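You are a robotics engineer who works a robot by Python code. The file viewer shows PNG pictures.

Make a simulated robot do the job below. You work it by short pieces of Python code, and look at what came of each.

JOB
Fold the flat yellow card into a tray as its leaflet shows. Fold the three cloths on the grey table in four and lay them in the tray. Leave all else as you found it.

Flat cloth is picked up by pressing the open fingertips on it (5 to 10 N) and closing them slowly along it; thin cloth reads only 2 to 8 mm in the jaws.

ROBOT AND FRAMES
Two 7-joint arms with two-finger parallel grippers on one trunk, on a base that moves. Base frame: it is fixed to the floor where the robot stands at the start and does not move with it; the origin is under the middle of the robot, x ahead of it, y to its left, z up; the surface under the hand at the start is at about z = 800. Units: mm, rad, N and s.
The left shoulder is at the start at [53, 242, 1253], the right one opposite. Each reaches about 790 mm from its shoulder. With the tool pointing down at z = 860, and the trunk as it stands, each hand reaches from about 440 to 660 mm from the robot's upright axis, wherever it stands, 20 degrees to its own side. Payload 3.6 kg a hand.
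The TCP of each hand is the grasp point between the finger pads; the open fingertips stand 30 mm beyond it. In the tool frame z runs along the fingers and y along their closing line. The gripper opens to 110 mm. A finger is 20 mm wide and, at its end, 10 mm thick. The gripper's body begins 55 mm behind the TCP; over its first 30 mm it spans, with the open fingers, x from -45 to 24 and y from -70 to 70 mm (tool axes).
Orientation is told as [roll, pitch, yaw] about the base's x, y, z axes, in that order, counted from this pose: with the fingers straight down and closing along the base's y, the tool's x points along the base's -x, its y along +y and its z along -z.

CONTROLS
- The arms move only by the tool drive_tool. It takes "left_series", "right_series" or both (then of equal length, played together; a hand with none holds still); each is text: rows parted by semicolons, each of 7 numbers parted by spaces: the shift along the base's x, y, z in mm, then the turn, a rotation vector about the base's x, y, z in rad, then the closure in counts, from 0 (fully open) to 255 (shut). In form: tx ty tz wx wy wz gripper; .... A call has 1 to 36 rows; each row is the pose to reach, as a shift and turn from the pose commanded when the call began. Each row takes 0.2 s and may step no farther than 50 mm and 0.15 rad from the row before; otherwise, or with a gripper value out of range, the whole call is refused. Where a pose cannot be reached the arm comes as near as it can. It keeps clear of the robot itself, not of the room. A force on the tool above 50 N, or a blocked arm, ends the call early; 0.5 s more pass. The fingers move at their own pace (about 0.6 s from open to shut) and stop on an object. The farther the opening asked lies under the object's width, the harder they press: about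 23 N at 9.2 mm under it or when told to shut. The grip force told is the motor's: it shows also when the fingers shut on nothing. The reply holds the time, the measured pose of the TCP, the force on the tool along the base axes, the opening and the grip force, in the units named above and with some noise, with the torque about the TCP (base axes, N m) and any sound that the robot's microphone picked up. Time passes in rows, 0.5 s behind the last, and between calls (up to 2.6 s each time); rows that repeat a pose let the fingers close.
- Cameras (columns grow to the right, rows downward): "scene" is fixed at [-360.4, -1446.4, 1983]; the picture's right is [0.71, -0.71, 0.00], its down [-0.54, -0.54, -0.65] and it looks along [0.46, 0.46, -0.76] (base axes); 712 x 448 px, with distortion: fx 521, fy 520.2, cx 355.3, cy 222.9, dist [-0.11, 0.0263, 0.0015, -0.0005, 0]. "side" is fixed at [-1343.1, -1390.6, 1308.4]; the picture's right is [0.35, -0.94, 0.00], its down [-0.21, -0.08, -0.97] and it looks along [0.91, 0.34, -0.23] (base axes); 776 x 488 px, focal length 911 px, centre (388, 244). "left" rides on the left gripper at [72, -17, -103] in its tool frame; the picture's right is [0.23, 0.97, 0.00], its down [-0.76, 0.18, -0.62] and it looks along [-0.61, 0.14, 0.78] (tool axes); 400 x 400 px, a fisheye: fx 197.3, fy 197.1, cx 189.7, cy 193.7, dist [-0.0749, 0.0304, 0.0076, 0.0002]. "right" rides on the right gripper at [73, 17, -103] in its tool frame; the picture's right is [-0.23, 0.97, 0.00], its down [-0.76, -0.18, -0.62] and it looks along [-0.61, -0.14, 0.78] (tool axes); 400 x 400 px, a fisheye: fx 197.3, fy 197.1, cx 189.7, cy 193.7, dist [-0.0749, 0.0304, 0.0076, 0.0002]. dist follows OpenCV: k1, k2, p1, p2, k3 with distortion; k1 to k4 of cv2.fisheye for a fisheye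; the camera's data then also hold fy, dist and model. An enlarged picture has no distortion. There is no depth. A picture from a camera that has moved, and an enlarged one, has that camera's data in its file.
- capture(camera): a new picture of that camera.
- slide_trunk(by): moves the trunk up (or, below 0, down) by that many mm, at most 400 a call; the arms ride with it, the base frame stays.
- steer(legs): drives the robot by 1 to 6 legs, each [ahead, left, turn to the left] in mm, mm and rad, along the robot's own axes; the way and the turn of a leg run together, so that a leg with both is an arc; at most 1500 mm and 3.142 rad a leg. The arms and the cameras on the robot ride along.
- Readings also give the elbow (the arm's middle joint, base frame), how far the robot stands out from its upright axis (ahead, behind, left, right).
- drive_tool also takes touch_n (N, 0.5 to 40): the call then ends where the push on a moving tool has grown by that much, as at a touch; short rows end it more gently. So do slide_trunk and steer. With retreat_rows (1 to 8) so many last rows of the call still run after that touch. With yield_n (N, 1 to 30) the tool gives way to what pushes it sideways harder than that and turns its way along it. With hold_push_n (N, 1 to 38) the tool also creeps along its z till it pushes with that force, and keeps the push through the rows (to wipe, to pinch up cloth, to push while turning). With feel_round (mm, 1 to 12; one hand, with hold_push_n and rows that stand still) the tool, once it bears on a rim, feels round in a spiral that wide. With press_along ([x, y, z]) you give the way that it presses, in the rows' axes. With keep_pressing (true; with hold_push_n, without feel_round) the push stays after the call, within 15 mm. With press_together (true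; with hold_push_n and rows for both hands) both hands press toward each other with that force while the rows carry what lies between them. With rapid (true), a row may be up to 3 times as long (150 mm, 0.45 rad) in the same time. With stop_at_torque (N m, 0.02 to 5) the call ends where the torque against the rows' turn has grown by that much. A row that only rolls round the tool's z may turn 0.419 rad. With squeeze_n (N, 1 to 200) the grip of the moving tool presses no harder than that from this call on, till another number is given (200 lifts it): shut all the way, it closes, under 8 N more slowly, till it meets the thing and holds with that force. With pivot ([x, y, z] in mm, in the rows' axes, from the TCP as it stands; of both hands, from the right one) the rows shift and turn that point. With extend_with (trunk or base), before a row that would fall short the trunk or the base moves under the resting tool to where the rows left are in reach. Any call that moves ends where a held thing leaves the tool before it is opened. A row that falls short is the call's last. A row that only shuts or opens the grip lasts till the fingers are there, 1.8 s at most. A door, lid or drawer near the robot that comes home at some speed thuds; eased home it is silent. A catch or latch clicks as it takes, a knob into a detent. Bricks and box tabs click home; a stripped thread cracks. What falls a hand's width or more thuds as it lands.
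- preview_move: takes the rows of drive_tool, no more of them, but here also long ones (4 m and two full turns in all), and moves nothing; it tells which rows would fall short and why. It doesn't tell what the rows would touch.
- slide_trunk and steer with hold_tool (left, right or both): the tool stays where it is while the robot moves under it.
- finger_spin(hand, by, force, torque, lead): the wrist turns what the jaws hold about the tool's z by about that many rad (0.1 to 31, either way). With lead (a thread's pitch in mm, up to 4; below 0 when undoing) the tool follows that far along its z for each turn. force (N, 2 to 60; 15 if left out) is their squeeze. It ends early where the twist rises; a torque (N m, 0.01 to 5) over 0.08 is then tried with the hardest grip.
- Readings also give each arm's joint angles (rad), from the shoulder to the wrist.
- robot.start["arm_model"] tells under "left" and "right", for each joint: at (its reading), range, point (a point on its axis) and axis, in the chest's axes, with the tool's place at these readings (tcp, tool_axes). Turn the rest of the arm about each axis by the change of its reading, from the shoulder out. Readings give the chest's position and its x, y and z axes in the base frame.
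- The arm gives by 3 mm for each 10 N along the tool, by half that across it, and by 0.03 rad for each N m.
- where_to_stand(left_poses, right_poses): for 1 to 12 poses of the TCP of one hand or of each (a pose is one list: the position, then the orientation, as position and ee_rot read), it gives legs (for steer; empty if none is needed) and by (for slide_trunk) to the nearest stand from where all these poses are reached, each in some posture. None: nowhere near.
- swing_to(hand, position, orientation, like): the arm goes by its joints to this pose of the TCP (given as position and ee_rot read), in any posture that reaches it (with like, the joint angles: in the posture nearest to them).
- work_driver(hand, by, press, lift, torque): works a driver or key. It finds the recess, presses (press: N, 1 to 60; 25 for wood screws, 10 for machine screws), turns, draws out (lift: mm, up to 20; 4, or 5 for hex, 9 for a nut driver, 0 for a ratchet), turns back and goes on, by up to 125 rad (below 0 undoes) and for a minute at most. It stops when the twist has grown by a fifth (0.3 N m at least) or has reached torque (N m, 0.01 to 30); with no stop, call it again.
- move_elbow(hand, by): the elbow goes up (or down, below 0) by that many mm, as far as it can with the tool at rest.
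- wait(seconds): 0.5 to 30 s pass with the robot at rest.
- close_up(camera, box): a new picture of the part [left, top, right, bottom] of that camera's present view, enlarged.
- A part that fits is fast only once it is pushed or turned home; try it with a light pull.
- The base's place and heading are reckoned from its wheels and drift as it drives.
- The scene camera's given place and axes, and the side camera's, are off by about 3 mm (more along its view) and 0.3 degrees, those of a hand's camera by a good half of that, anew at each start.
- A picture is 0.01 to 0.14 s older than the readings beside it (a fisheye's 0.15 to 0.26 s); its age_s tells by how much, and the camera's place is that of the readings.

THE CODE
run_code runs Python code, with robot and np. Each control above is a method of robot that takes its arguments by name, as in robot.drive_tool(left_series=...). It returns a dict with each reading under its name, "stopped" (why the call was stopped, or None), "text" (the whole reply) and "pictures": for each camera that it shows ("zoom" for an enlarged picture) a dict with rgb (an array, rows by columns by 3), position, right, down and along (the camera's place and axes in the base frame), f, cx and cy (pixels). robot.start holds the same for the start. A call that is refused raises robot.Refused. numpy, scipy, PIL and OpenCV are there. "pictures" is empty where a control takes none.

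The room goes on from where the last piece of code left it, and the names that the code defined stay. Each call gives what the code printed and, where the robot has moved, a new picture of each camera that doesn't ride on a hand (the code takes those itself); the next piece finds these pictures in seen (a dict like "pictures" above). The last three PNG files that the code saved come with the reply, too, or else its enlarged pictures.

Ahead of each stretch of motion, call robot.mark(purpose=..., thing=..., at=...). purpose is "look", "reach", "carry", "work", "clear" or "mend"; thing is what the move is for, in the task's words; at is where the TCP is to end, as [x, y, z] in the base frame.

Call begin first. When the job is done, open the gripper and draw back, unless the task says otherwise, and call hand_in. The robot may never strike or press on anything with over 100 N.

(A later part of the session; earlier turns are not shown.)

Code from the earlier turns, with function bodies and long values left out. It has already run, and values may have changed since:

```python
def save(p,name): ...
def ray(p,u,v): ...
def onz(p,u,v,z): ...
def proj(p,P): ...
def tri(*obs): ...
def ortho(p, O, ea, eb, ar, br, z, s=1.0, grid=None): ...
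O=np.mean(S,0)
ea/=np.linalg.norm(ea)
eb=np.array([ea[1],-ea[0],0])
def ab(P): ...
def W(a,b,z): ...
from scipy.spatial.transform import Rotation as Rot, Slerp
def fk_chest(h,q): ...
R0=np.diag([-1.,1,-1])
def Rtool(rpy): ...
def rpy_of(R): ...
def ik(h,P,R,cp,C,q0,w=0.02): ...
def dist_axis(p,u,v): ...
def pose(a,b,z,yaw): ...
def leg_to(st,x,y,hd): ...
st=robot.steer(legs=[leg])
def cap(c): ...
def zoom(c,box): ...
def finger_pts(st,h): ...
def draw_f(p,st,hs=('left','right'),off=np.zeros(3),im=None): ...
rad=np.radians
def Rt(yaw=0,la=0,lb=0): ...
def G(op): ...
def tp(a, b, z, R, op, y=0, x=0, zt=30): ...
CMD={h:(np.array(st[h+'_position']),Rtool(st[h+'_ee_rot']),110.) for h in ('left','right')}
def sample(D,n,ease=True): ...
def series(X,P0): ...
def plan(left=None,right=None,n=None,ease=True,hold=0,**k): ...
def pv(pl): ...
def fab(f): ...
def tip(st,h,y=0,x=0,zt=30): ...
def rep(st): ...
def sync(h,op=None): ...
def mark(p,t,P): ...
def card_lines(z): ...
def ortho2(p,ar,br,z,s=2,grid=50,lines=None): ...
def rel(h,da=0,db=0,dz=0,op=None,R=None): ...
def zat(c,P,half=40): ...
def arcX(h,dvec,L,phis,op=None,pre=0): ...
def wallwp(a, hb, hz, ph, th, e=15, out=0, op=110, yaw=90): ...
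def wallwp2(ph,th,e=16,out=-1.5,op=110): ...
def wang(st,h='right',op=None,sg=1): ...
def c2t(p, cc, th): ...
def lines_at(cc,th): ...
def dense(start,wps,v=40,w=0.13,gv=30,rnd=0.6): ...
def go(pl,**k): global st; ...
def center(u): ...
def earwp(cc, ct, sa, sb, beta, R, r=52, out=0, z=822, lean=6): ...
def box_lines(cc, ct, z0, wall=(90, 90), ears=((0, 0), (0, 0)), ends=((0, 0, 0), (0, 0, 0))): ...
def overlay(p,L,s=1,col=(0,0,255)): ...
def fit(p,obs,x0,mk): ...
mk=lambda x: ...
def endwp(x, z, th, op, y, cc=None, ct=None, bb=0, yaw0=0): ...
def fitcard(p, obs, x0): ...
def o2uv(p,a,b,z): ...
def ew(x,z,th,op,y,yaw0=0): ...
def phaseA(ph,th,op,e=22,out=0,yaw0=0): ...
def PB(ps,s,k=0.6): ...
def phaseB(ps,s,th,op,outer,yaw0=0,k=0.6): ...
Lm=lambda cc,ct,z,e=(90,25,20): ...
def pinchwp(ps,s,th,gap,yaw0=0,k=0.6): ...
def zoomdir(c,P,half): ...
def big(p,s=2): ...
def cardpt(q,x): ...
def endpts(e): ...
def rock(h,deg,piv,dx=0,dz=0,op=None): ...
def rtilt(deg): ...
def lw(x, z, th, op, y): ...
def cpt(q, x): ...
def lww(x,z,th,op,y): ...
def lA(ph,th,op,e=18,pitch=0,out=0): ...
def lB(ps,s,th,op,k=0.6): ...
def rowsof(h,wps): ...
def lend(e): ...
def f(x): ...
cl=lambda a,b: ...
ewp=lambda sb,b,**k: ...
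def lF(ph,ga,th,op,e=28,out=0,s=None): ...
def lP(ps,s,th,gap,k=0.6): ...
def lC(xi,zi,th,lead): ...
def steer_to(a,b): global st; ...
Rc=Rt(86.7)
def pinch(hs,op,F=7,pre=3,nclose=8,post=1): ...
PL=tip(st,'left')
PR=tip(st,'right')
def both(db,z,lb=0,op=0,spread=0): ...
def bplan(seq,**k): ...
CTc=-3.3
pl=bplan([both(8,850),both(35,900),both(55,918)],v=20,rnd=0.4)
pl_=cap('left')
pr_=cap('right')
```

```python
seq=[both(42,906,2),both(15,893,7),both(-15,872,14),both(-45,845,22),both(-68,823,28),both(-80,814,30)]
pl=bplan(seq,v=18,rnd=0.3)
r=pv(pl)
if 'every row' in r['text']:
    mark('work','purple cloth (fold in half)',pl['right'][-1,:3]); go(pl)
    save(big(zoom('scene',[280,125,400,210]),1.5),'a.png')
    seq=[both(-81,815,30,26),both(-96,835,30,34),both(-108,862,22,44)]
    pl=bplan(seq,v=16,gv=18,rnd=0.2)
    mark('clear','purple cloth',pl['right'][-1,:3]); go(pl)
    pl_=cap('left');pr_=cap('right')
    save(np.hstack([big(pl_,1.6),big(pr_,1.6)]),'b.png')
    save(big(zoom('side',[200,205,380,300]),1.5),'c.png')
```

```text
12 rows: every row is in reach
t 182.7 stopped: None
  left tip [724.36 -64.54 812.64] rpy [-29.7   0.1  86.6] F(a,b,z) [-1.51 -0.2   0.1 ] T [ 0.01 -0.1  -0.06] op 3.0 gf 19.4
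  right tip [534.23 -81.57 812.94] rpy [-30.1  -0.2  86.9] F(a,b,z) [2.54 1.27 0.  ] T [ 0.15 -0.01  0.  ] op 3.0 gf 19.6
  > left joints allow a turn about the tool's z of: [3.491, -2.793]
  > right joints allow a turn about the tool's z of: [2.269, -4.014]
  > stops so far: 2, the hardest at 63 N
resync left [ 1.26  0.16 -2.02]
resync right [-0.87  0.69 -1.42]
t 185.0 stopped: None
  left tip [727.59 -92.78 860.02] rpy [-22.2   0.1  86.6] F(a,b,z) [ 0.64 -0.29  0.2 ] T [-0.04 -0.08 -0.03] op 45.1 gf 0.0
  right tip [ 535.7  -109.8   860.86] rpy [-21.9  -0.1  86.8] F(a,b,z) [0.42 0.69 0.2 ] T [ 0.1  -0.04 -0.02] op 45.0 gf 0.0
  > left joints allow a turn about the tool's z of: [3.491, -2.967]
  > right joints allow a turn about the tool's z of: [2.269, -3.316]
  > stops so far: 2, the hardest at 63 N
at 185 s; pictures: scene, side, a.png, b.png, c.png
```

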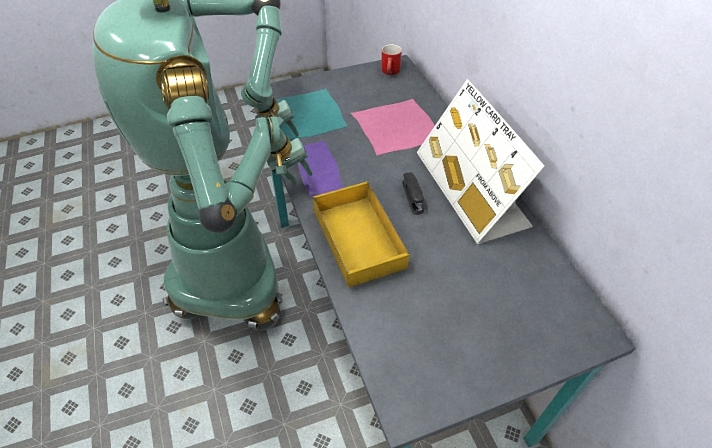

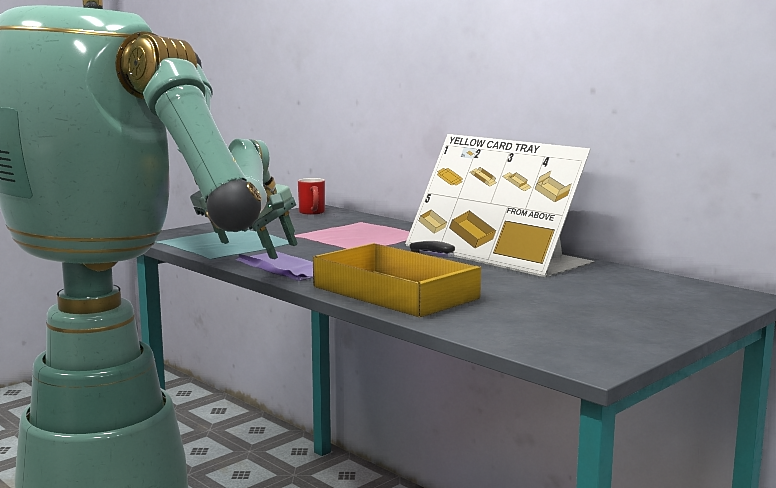

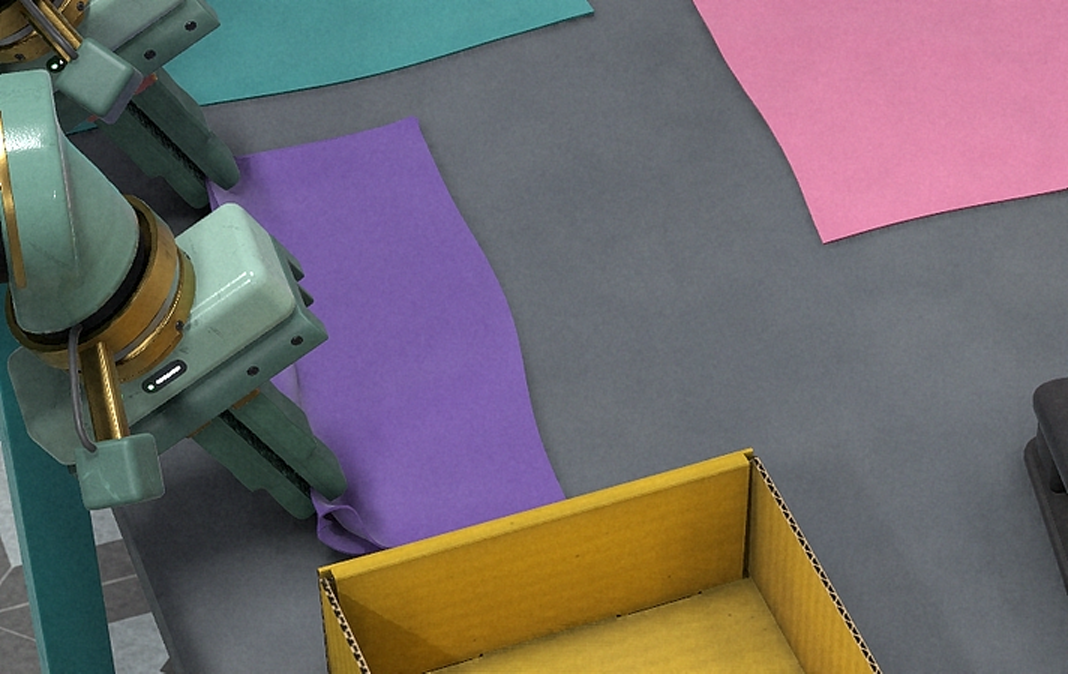

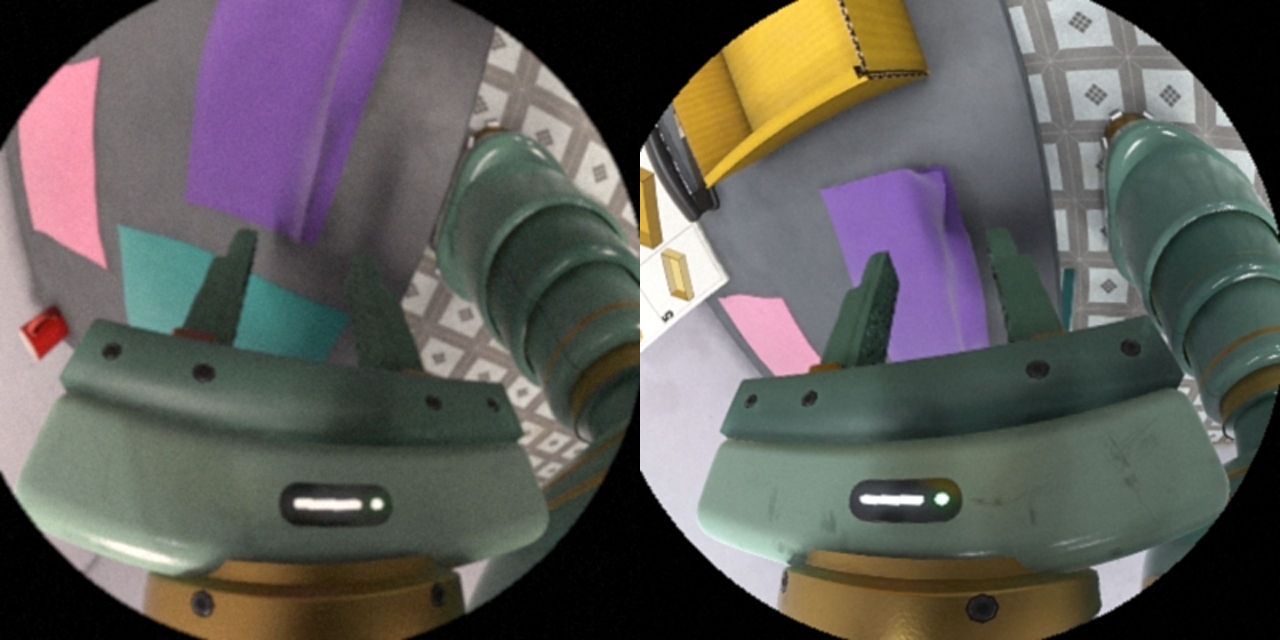

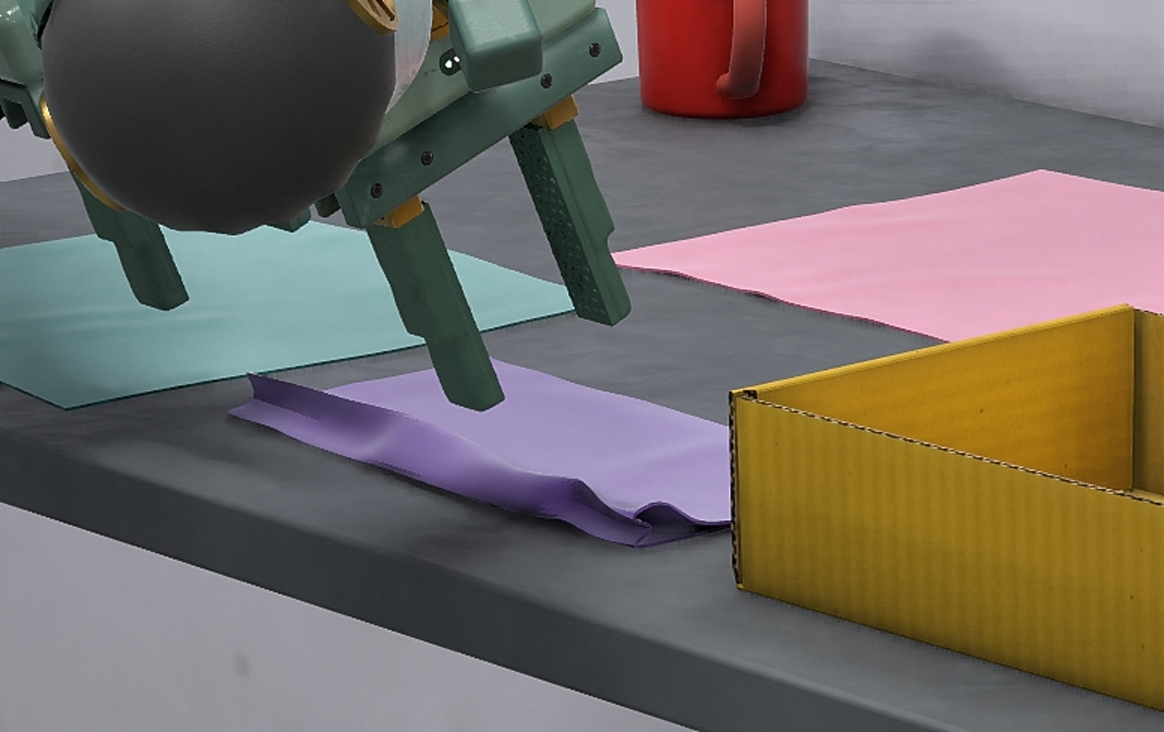

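```python
pl_=cap('left');pr_=cap('right')
save(np.hstack([ortho2(pl_,(460,800),(-170,120),801,2.1,50),ortho2(pr_,(440,780),(-170,120),802,2.1,50)]),'a.png')
zc=zoom('scene',[285,130,375,205]); save(ortho(zc,O,ea,eb,(460,800),(-170,120),799,3,50),'b.png')
save(big(zoom('side',[230,240,325,290]),1.5),'c.png')
```

```text
at 185 s; pictures: a.png, b.png, c.png
```

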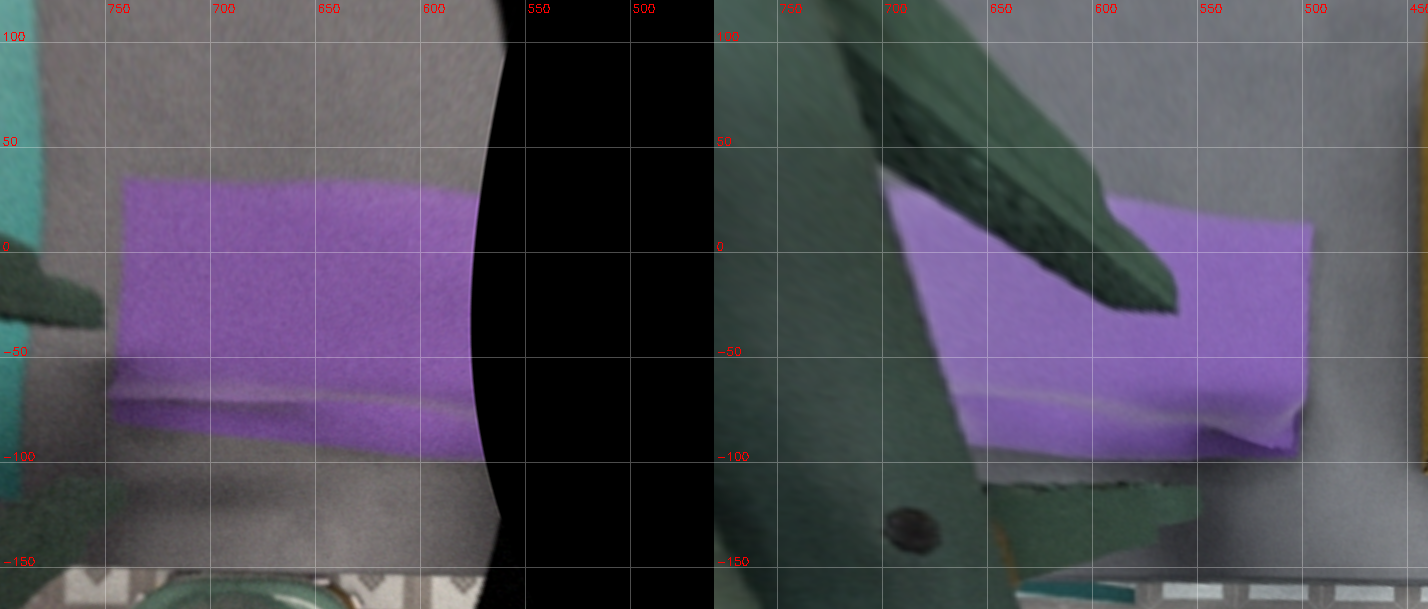

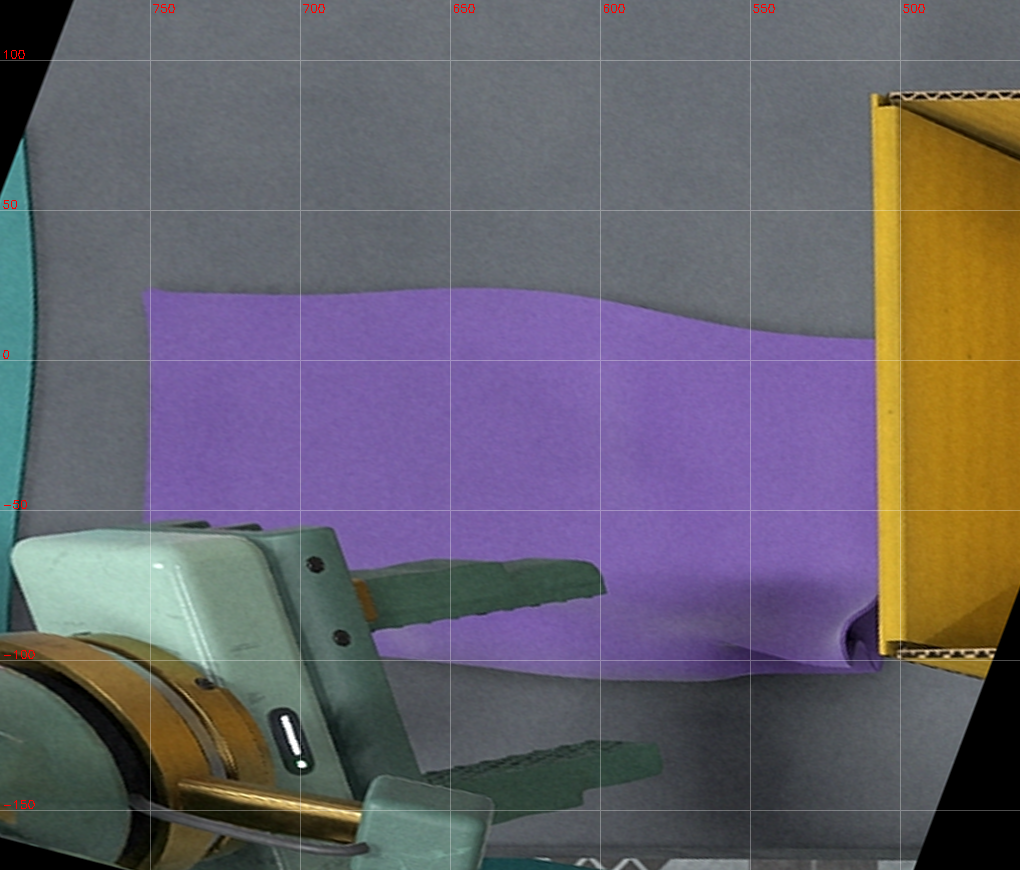

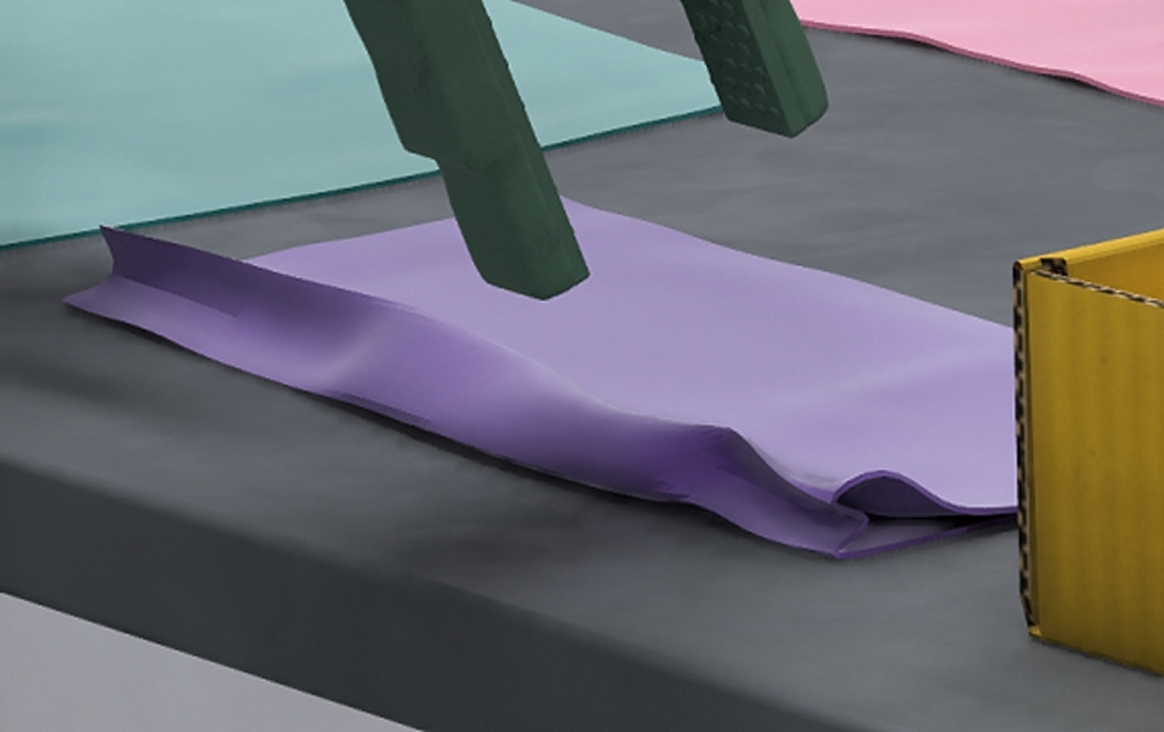

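```python
import inspect
sc=cap('scene'); sd=cap('side')
save(big(sc,2),'s1.png')
z1=zoom('scene',[250,80,450,290]); save(ortho2(z1,(100,1150),(-200,460),800,s=1.2,grid=50),'o1.png')
z2=zoom('side',[200,205,380,300]); save(z2,'z2.png')
for h in CMD: print(h,tip(st,h),st[h+'_joint_angles'] if h+'_joint_angles' in st else None)
print([k for k in st])
```

```text
left [727.59 -92.78 860.02] None
right [ 535.7  -109.8   860.86] None
['stopped', 'text', 'clock', 'left_position', 'left_ee_rot', 'left_contact_force', 'left_wrist_torque', 'left_opening', 'left_grasp_force', 'left_joint angles', 'left_elbow', 'right_position', 'right_ee_rot', 'right_contact_force', 'right_wrist_torque', 'right_opening', 'right_grasp_force', 'right_joint angles', 'right_elbow', "left joints allow a turn about the tool's z of", "right joints allow a turn about the tool's z of", 'trunk travel left (down, up)', 'robot x, y, heading', 'stands out', 'chest position', 'chest axes', 'stops so far', 'pictures']
at 185 s; pictures: s1.png, o1.png, z2.png
```

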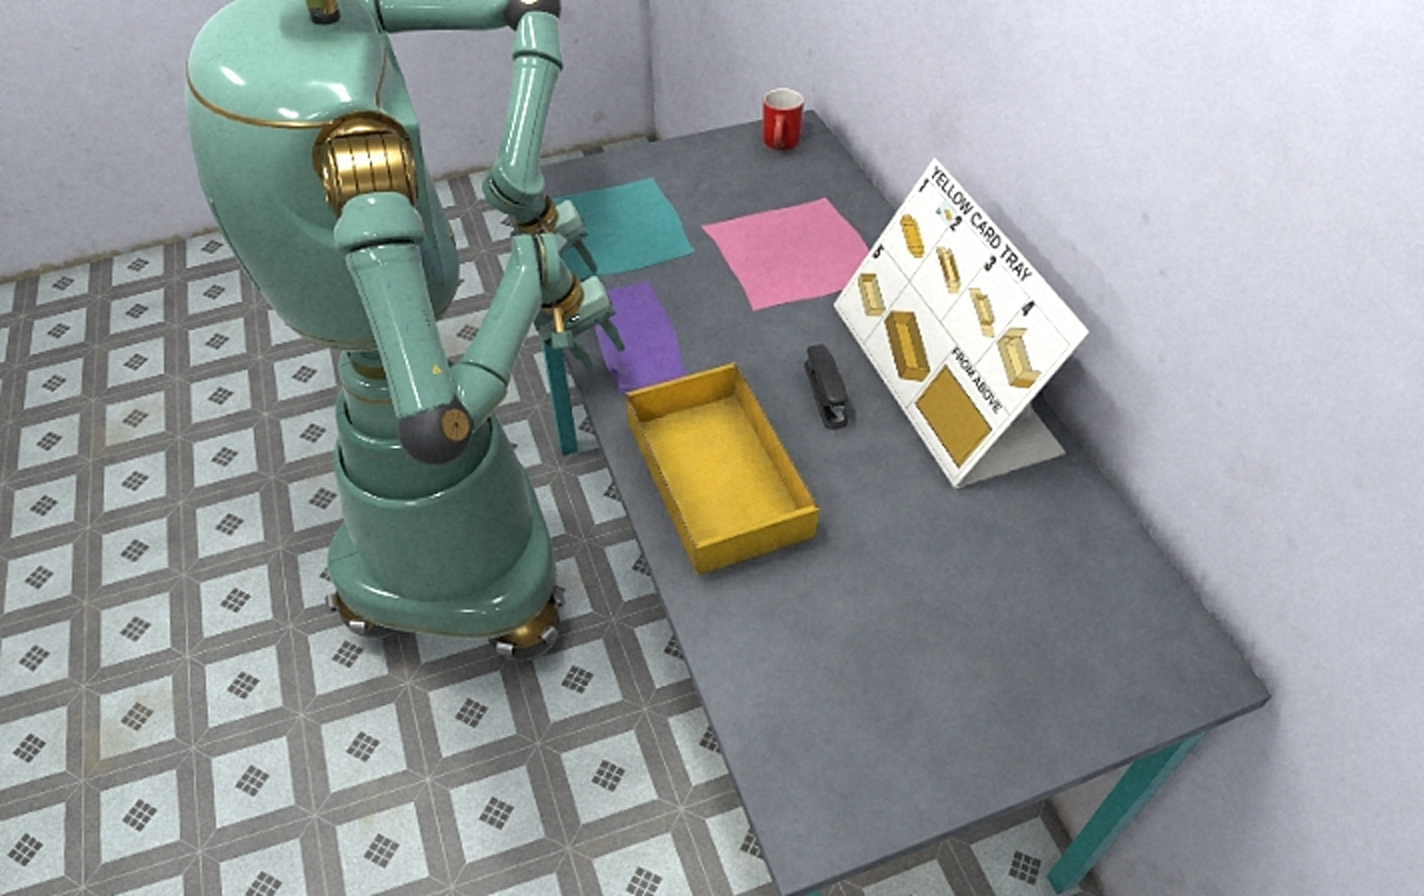

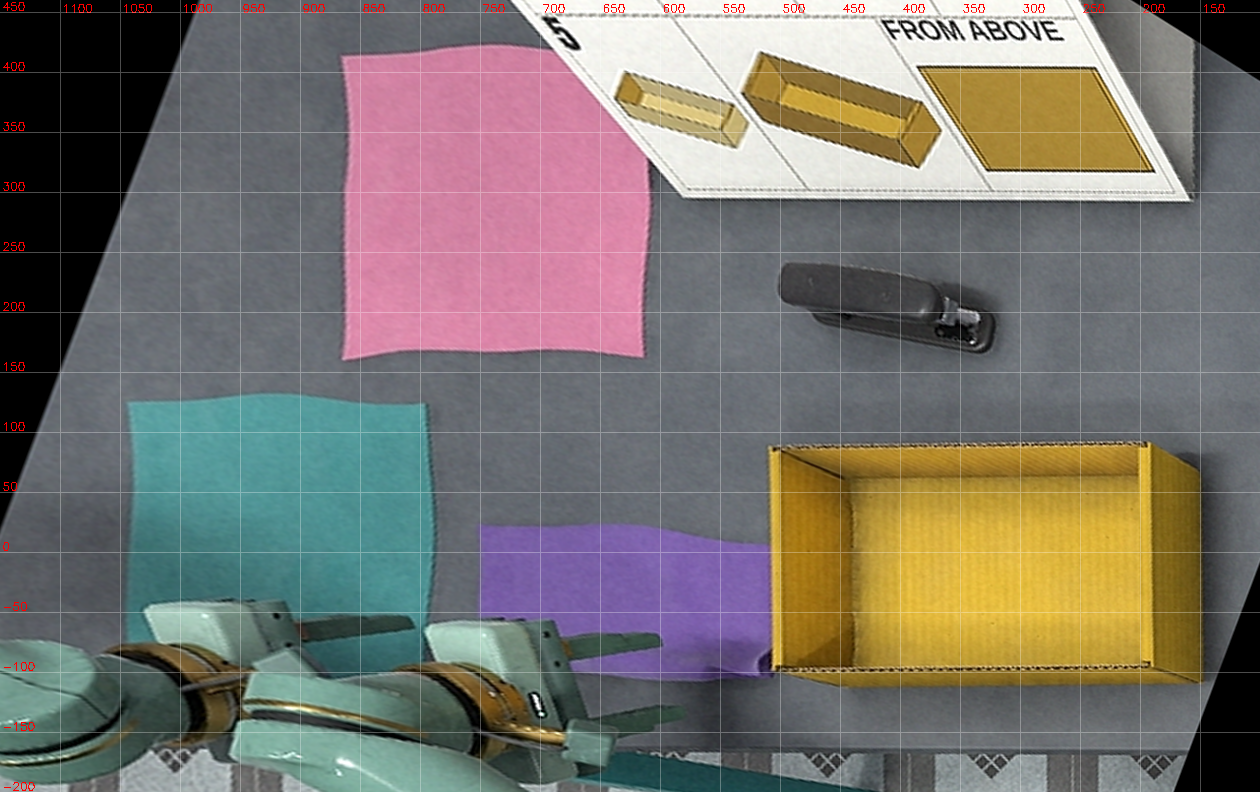

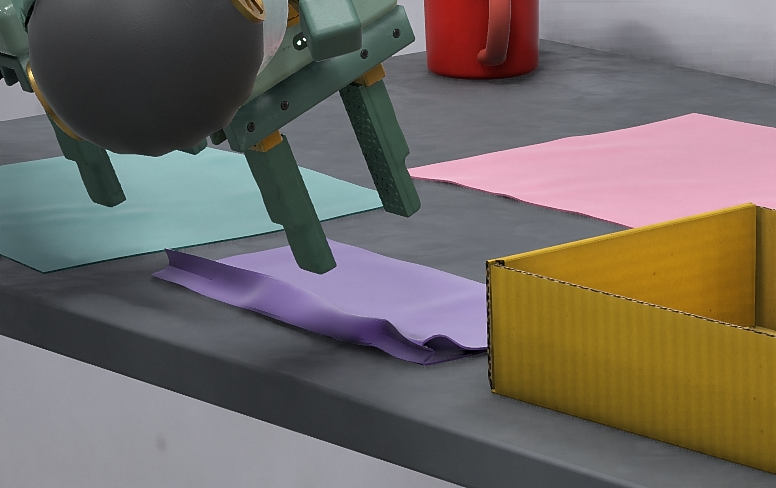

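```python
z2=zoom('side',[228,252,322,296]); save(z2,'z2.png')
pl_=cap('left'); pr_=cap('right')
save(np.hstack([big(pl_,2),big(pr_,2)]),'h.png')
save(ortho2(pr_,(440,800),(-150,80),802,s=3,grid=25),'o1.png')
```

```text
at 185 s; pictures: z2.png, h.png, o1.png
```

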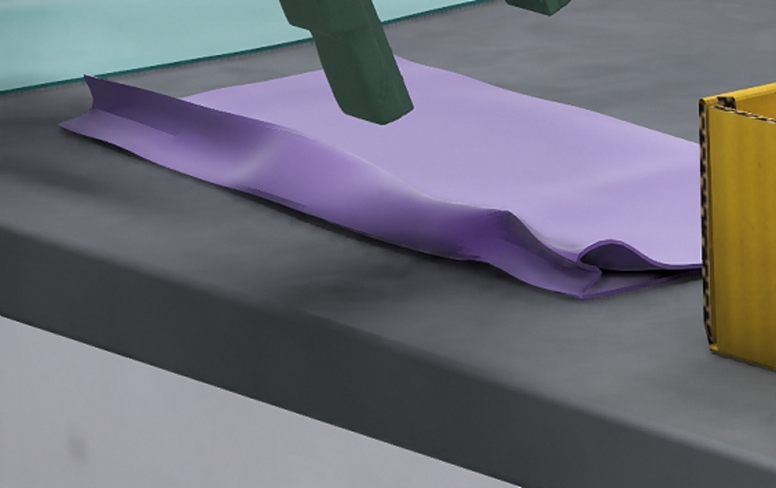

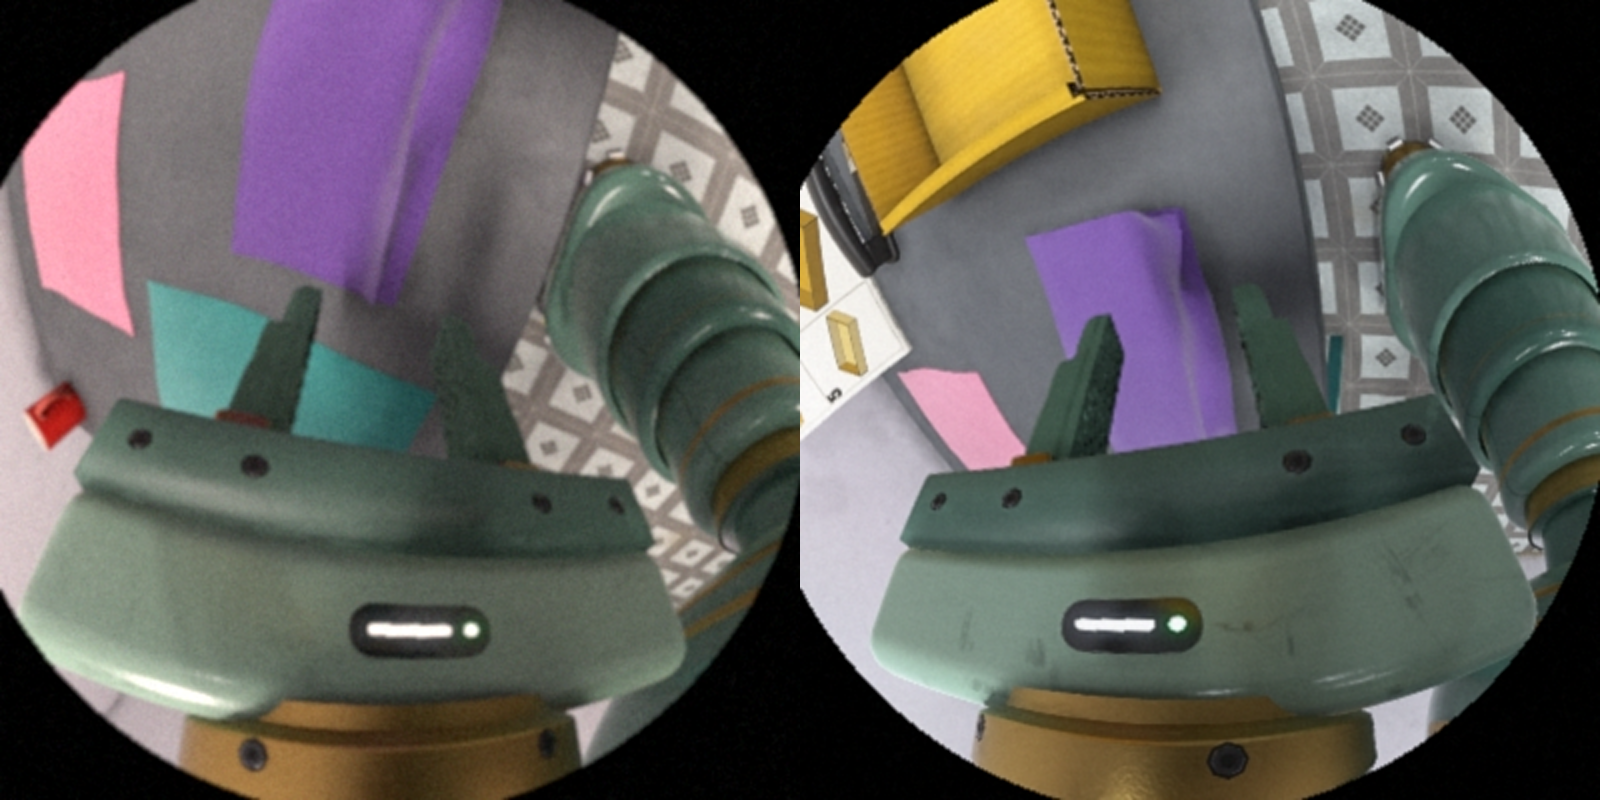

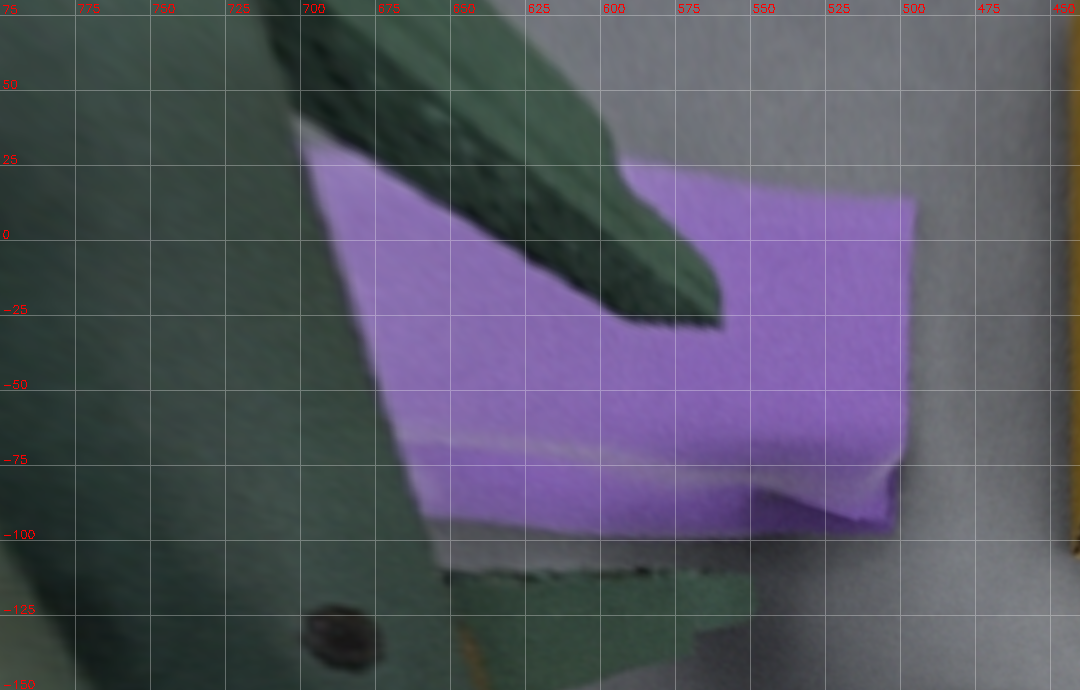

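```python
CT2=-3.3
R2=Rt(CT2)
wl=[tp(790,-70,885,Rt(88,lb=12),42),tp(1012,11,880,Rt(90),40)]
wr=[tp(560,-90,875,Rt(60,lb=12),42),tp(620,-40,850,Rt(5),40),tp(622,-38,808,R2,40)]
pl=plan(left=wl,right=wr,v=[45,45,22][:3],w=0.14) if False else None
DL=dense(CMD['left'],wl,v=45); DR=dense(CMD['right'],wr,v=[40,40,18],w=0.14)
n=int(np.ceil(max(DL[1],DR[1])+1.5)); nl=int(np.ceil(DL[1]+3))
XL=sample(DL[0],nl); XL=np.vstack([XL]+[XL[-1:]]*(n-nl)); XR=sample(DR[0],n)
pl={'left':XL,'right':XR}
pv(pl)
# reach test for the tray
print(robot.where_to_stand(right_poses=[list(tp(200,-15,930,Rt(0),0)[0])+list(Rot.from_matrix(Rt(0)@R0.T).as_euler('xyz')),list(tp(280,-15,816,Rt(0,la=-30),0)[0])+list(Rot.from_matrix(Rt(0,la=-30)@R0.T).as_euler('xyz'))])['text'])
```

```text
15 rows: every row is in reach
legs: []
by: -100.0
at 185 s; pictures: scene, side
```

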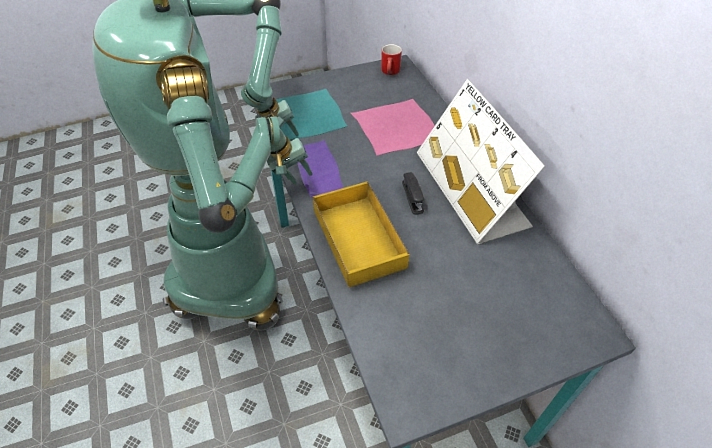

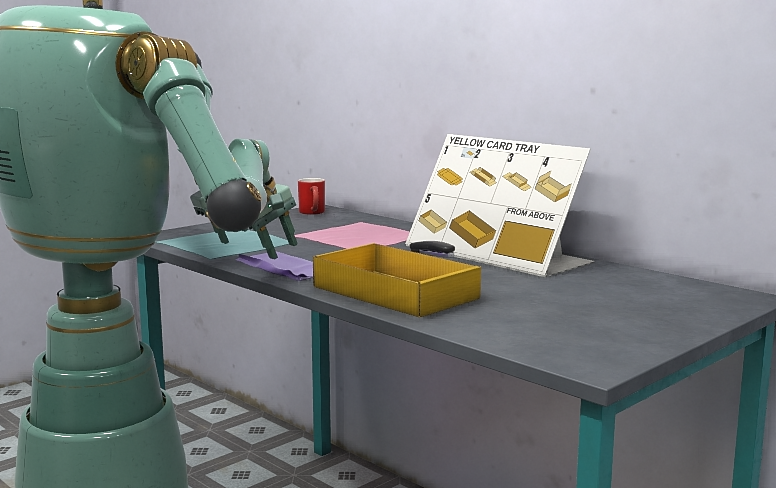

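```python
def pvw(h,wps):
    X=rowsof(h,wps); r=robot.preview_move(**{h+'_series':series(X,CMD[h][0])}); print(r['text'])
pvw('right',[tp(622,-38,808,R2,0),tp(622,-38,990,R2,0),tp(400,-15,990,Rt(0),0),tp(200,-15,960,Rt(0,la=-10),0),tp(190,-15,910,Rt(0,la=-15),0),tp(230,-15,860,Rt(0,la=-25),0),tp(280,-15,816,Rt(0,la=-30),0)])
pvw('right',[tp(622,-38,808,R2,0),tp(622,-38,990,R2,0),tp(400,-15,990,Rt(0),0),tp(400,-15,910,Rt(0,la=10),0),tp(360,-15,860,Rt(0,la=22),0),tp(310,-15,816,Rt(0,la=30),0),tp(280,-15,870,Rt(0,la=25),0)])
print(st['trunk travel left (down, up)'],st['stands out'],st['right_elbow'],st['chest position'])
```

```text
every row is in reach
every row is in reach
[-368.0, 395.0] [420.0, 280.0, 300.0, 530.0] [3.0, -601.2, 1023.1] [178.4, -181.9, 1254.5]
at 185 s; pictures: scene, side
```

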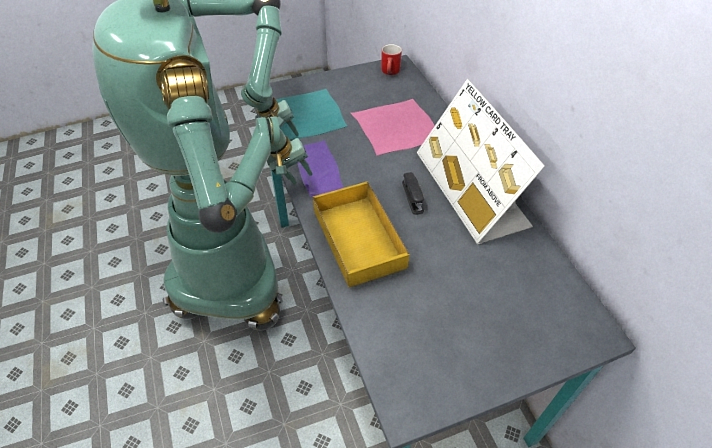

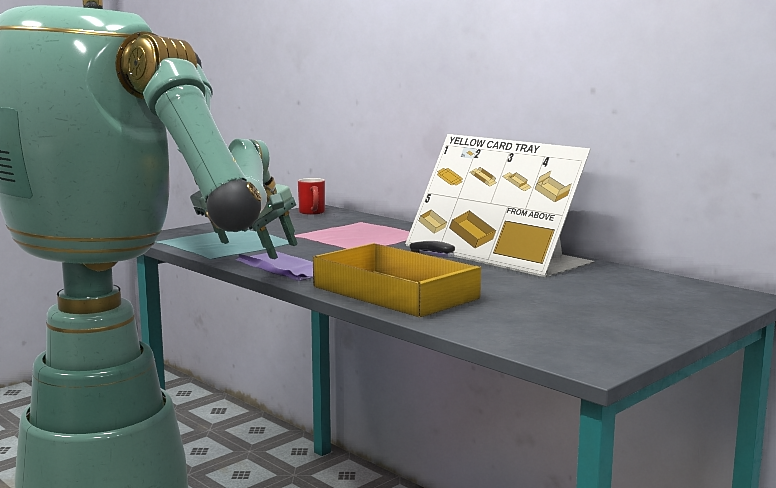

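```python
mark('reach','purple cloth',wr[-1][0])
go(pl)
save(zoom('side',[215,235,335,310]),'z2.png')
pr_=cap('right'); save(ortho2(pr_,(460,780),(-130,70),802,s=3,grid=25),'o1.png')
pl_=cap('left'); save(np.hstack([big(pl_,2),big(pr_,2)]),'h.png')
```

```text
t 188.3 stopped: None
  left tip [1011.67   10.76  880.7 ] rpy [-0.1 -0.2 90.1] F(a,b,z) [0.36 0.06 0.2 ] T [-0.01 -0.04  0.  ] op 39.0 gf 0.0
  right tip [622.63 -38.28 808.1 ] rpy [ 0.   0.1 -3.2] F(a,b,z) [ 0.09 -0.04  0.4 ] T [ 0.02 -0.01  0.01] op 41.9 gf 0.0
  > left joints allow a turn about the tool's z of: [2.269, -4.363]
  > right joints allow a turn about the tool's z of: [1.745, -4.712]
  > stops so far: 2, the hardest at 63 N
at 188 s; pictures: scene, side, z2.png, o1.png, h.png
```

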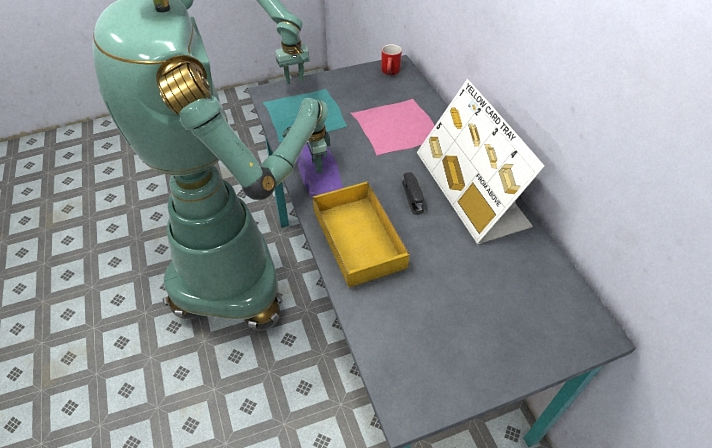

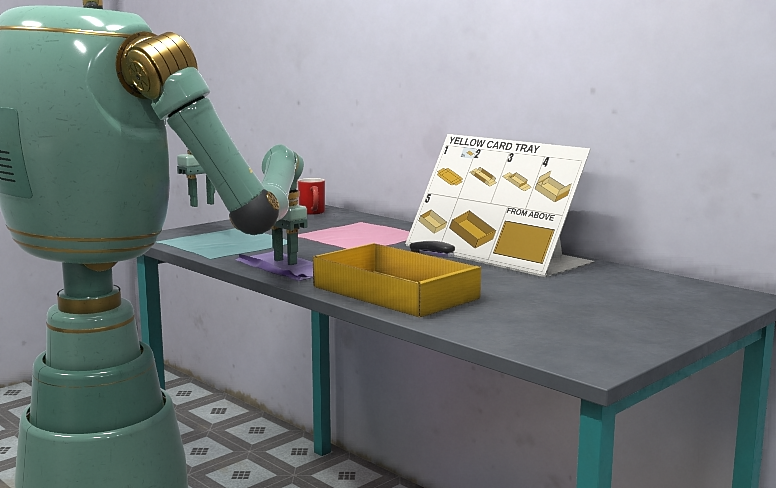

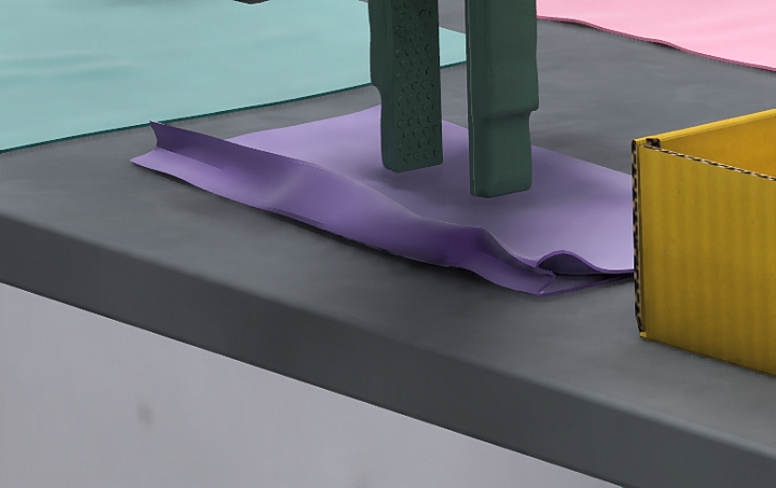

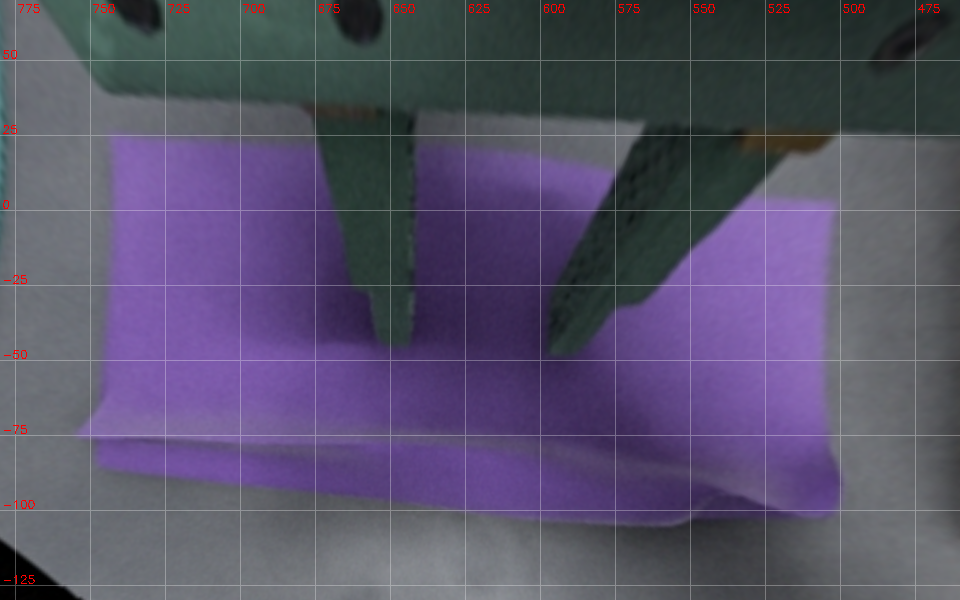

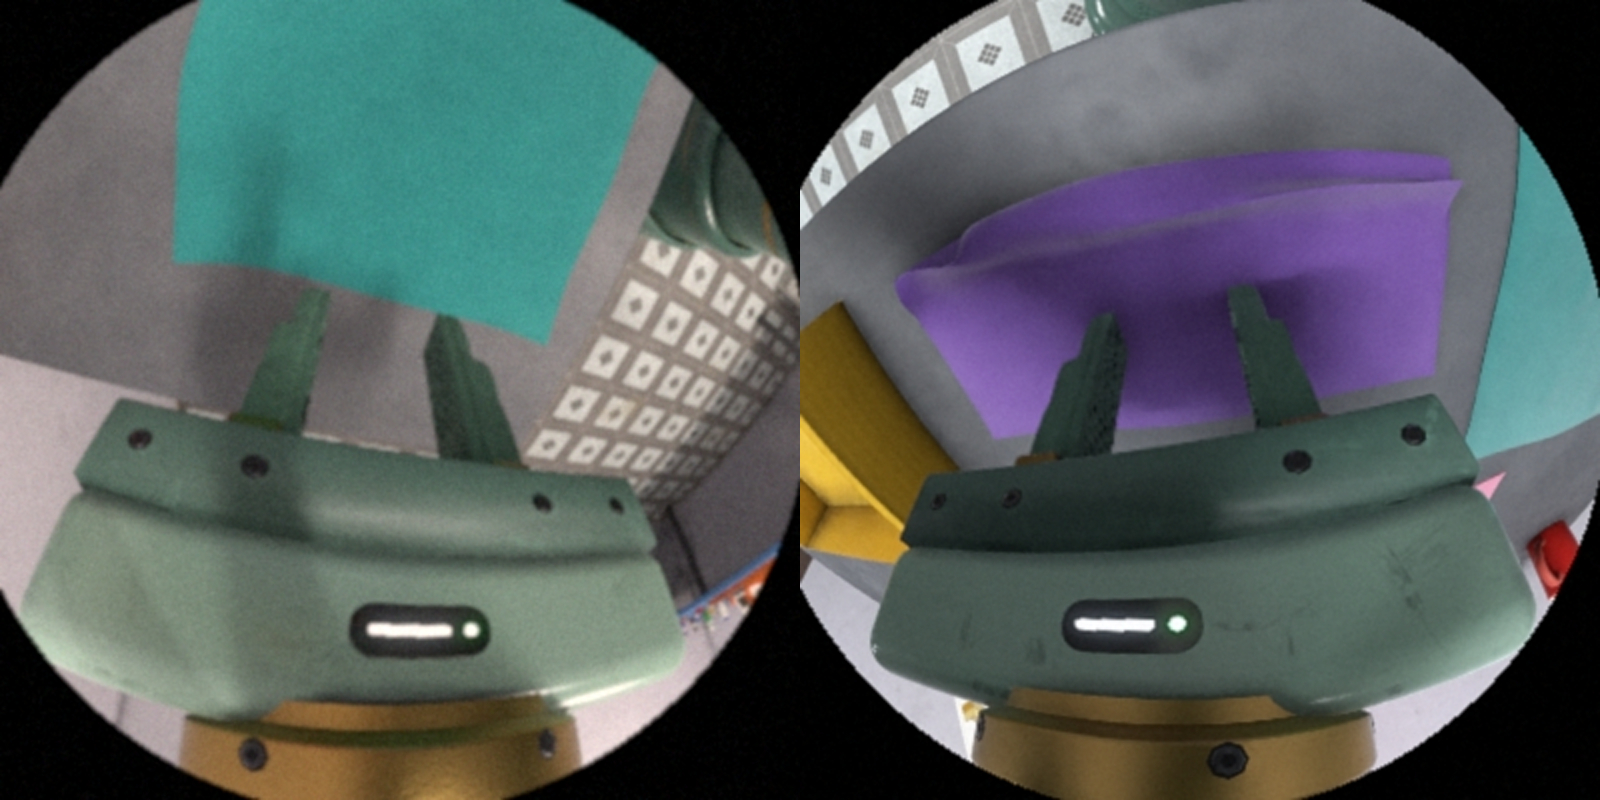

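```python
mark('reach','purple cloth',tp(624.5,-38,801,R2,0)[0])
P=CMD['right'][0]+2*ea+np.array([0,0,-3])
X=np.array([np.r_[P,0,0,0,o] for o in [41,41,41,31,21,11,0]])
go({'right':X},hold_push_n=7)
save(zoom('side',[215,235,335,310]),'z2.png')
pr_=cap('right'); save(ortho2(pr_,(460,780),(-130,70),802,s=3,grid=25),'o1.png')
save(big(pr_,2),'h.png')
```

```text
t 195.4 stopped: None
  left tip [1011.95   10.64  880.7 ] rpy [-0.1 -0.2 90.1] F(a,b,z) [ 0.27 -0.12  0.3 ] T [-0.03 -0.03  0.  ] op 39.0 gf 0.0
  right tip [623.95 -37.7  801.1 ] rpy [-0.2 -0.1 -3.3] F(a,b,z) [ 0.91 -0.41  9.9 ] T [0.11 0.04 0.  ] op 4.0 gf 5.6
  > right joints allow a turn about the tool's z of: [1.745, -4.712]
  > stops so far: 2, the hardest at 63 N
at 195 s; pictures: scene, side, z2.png, o1.png, h.png
```

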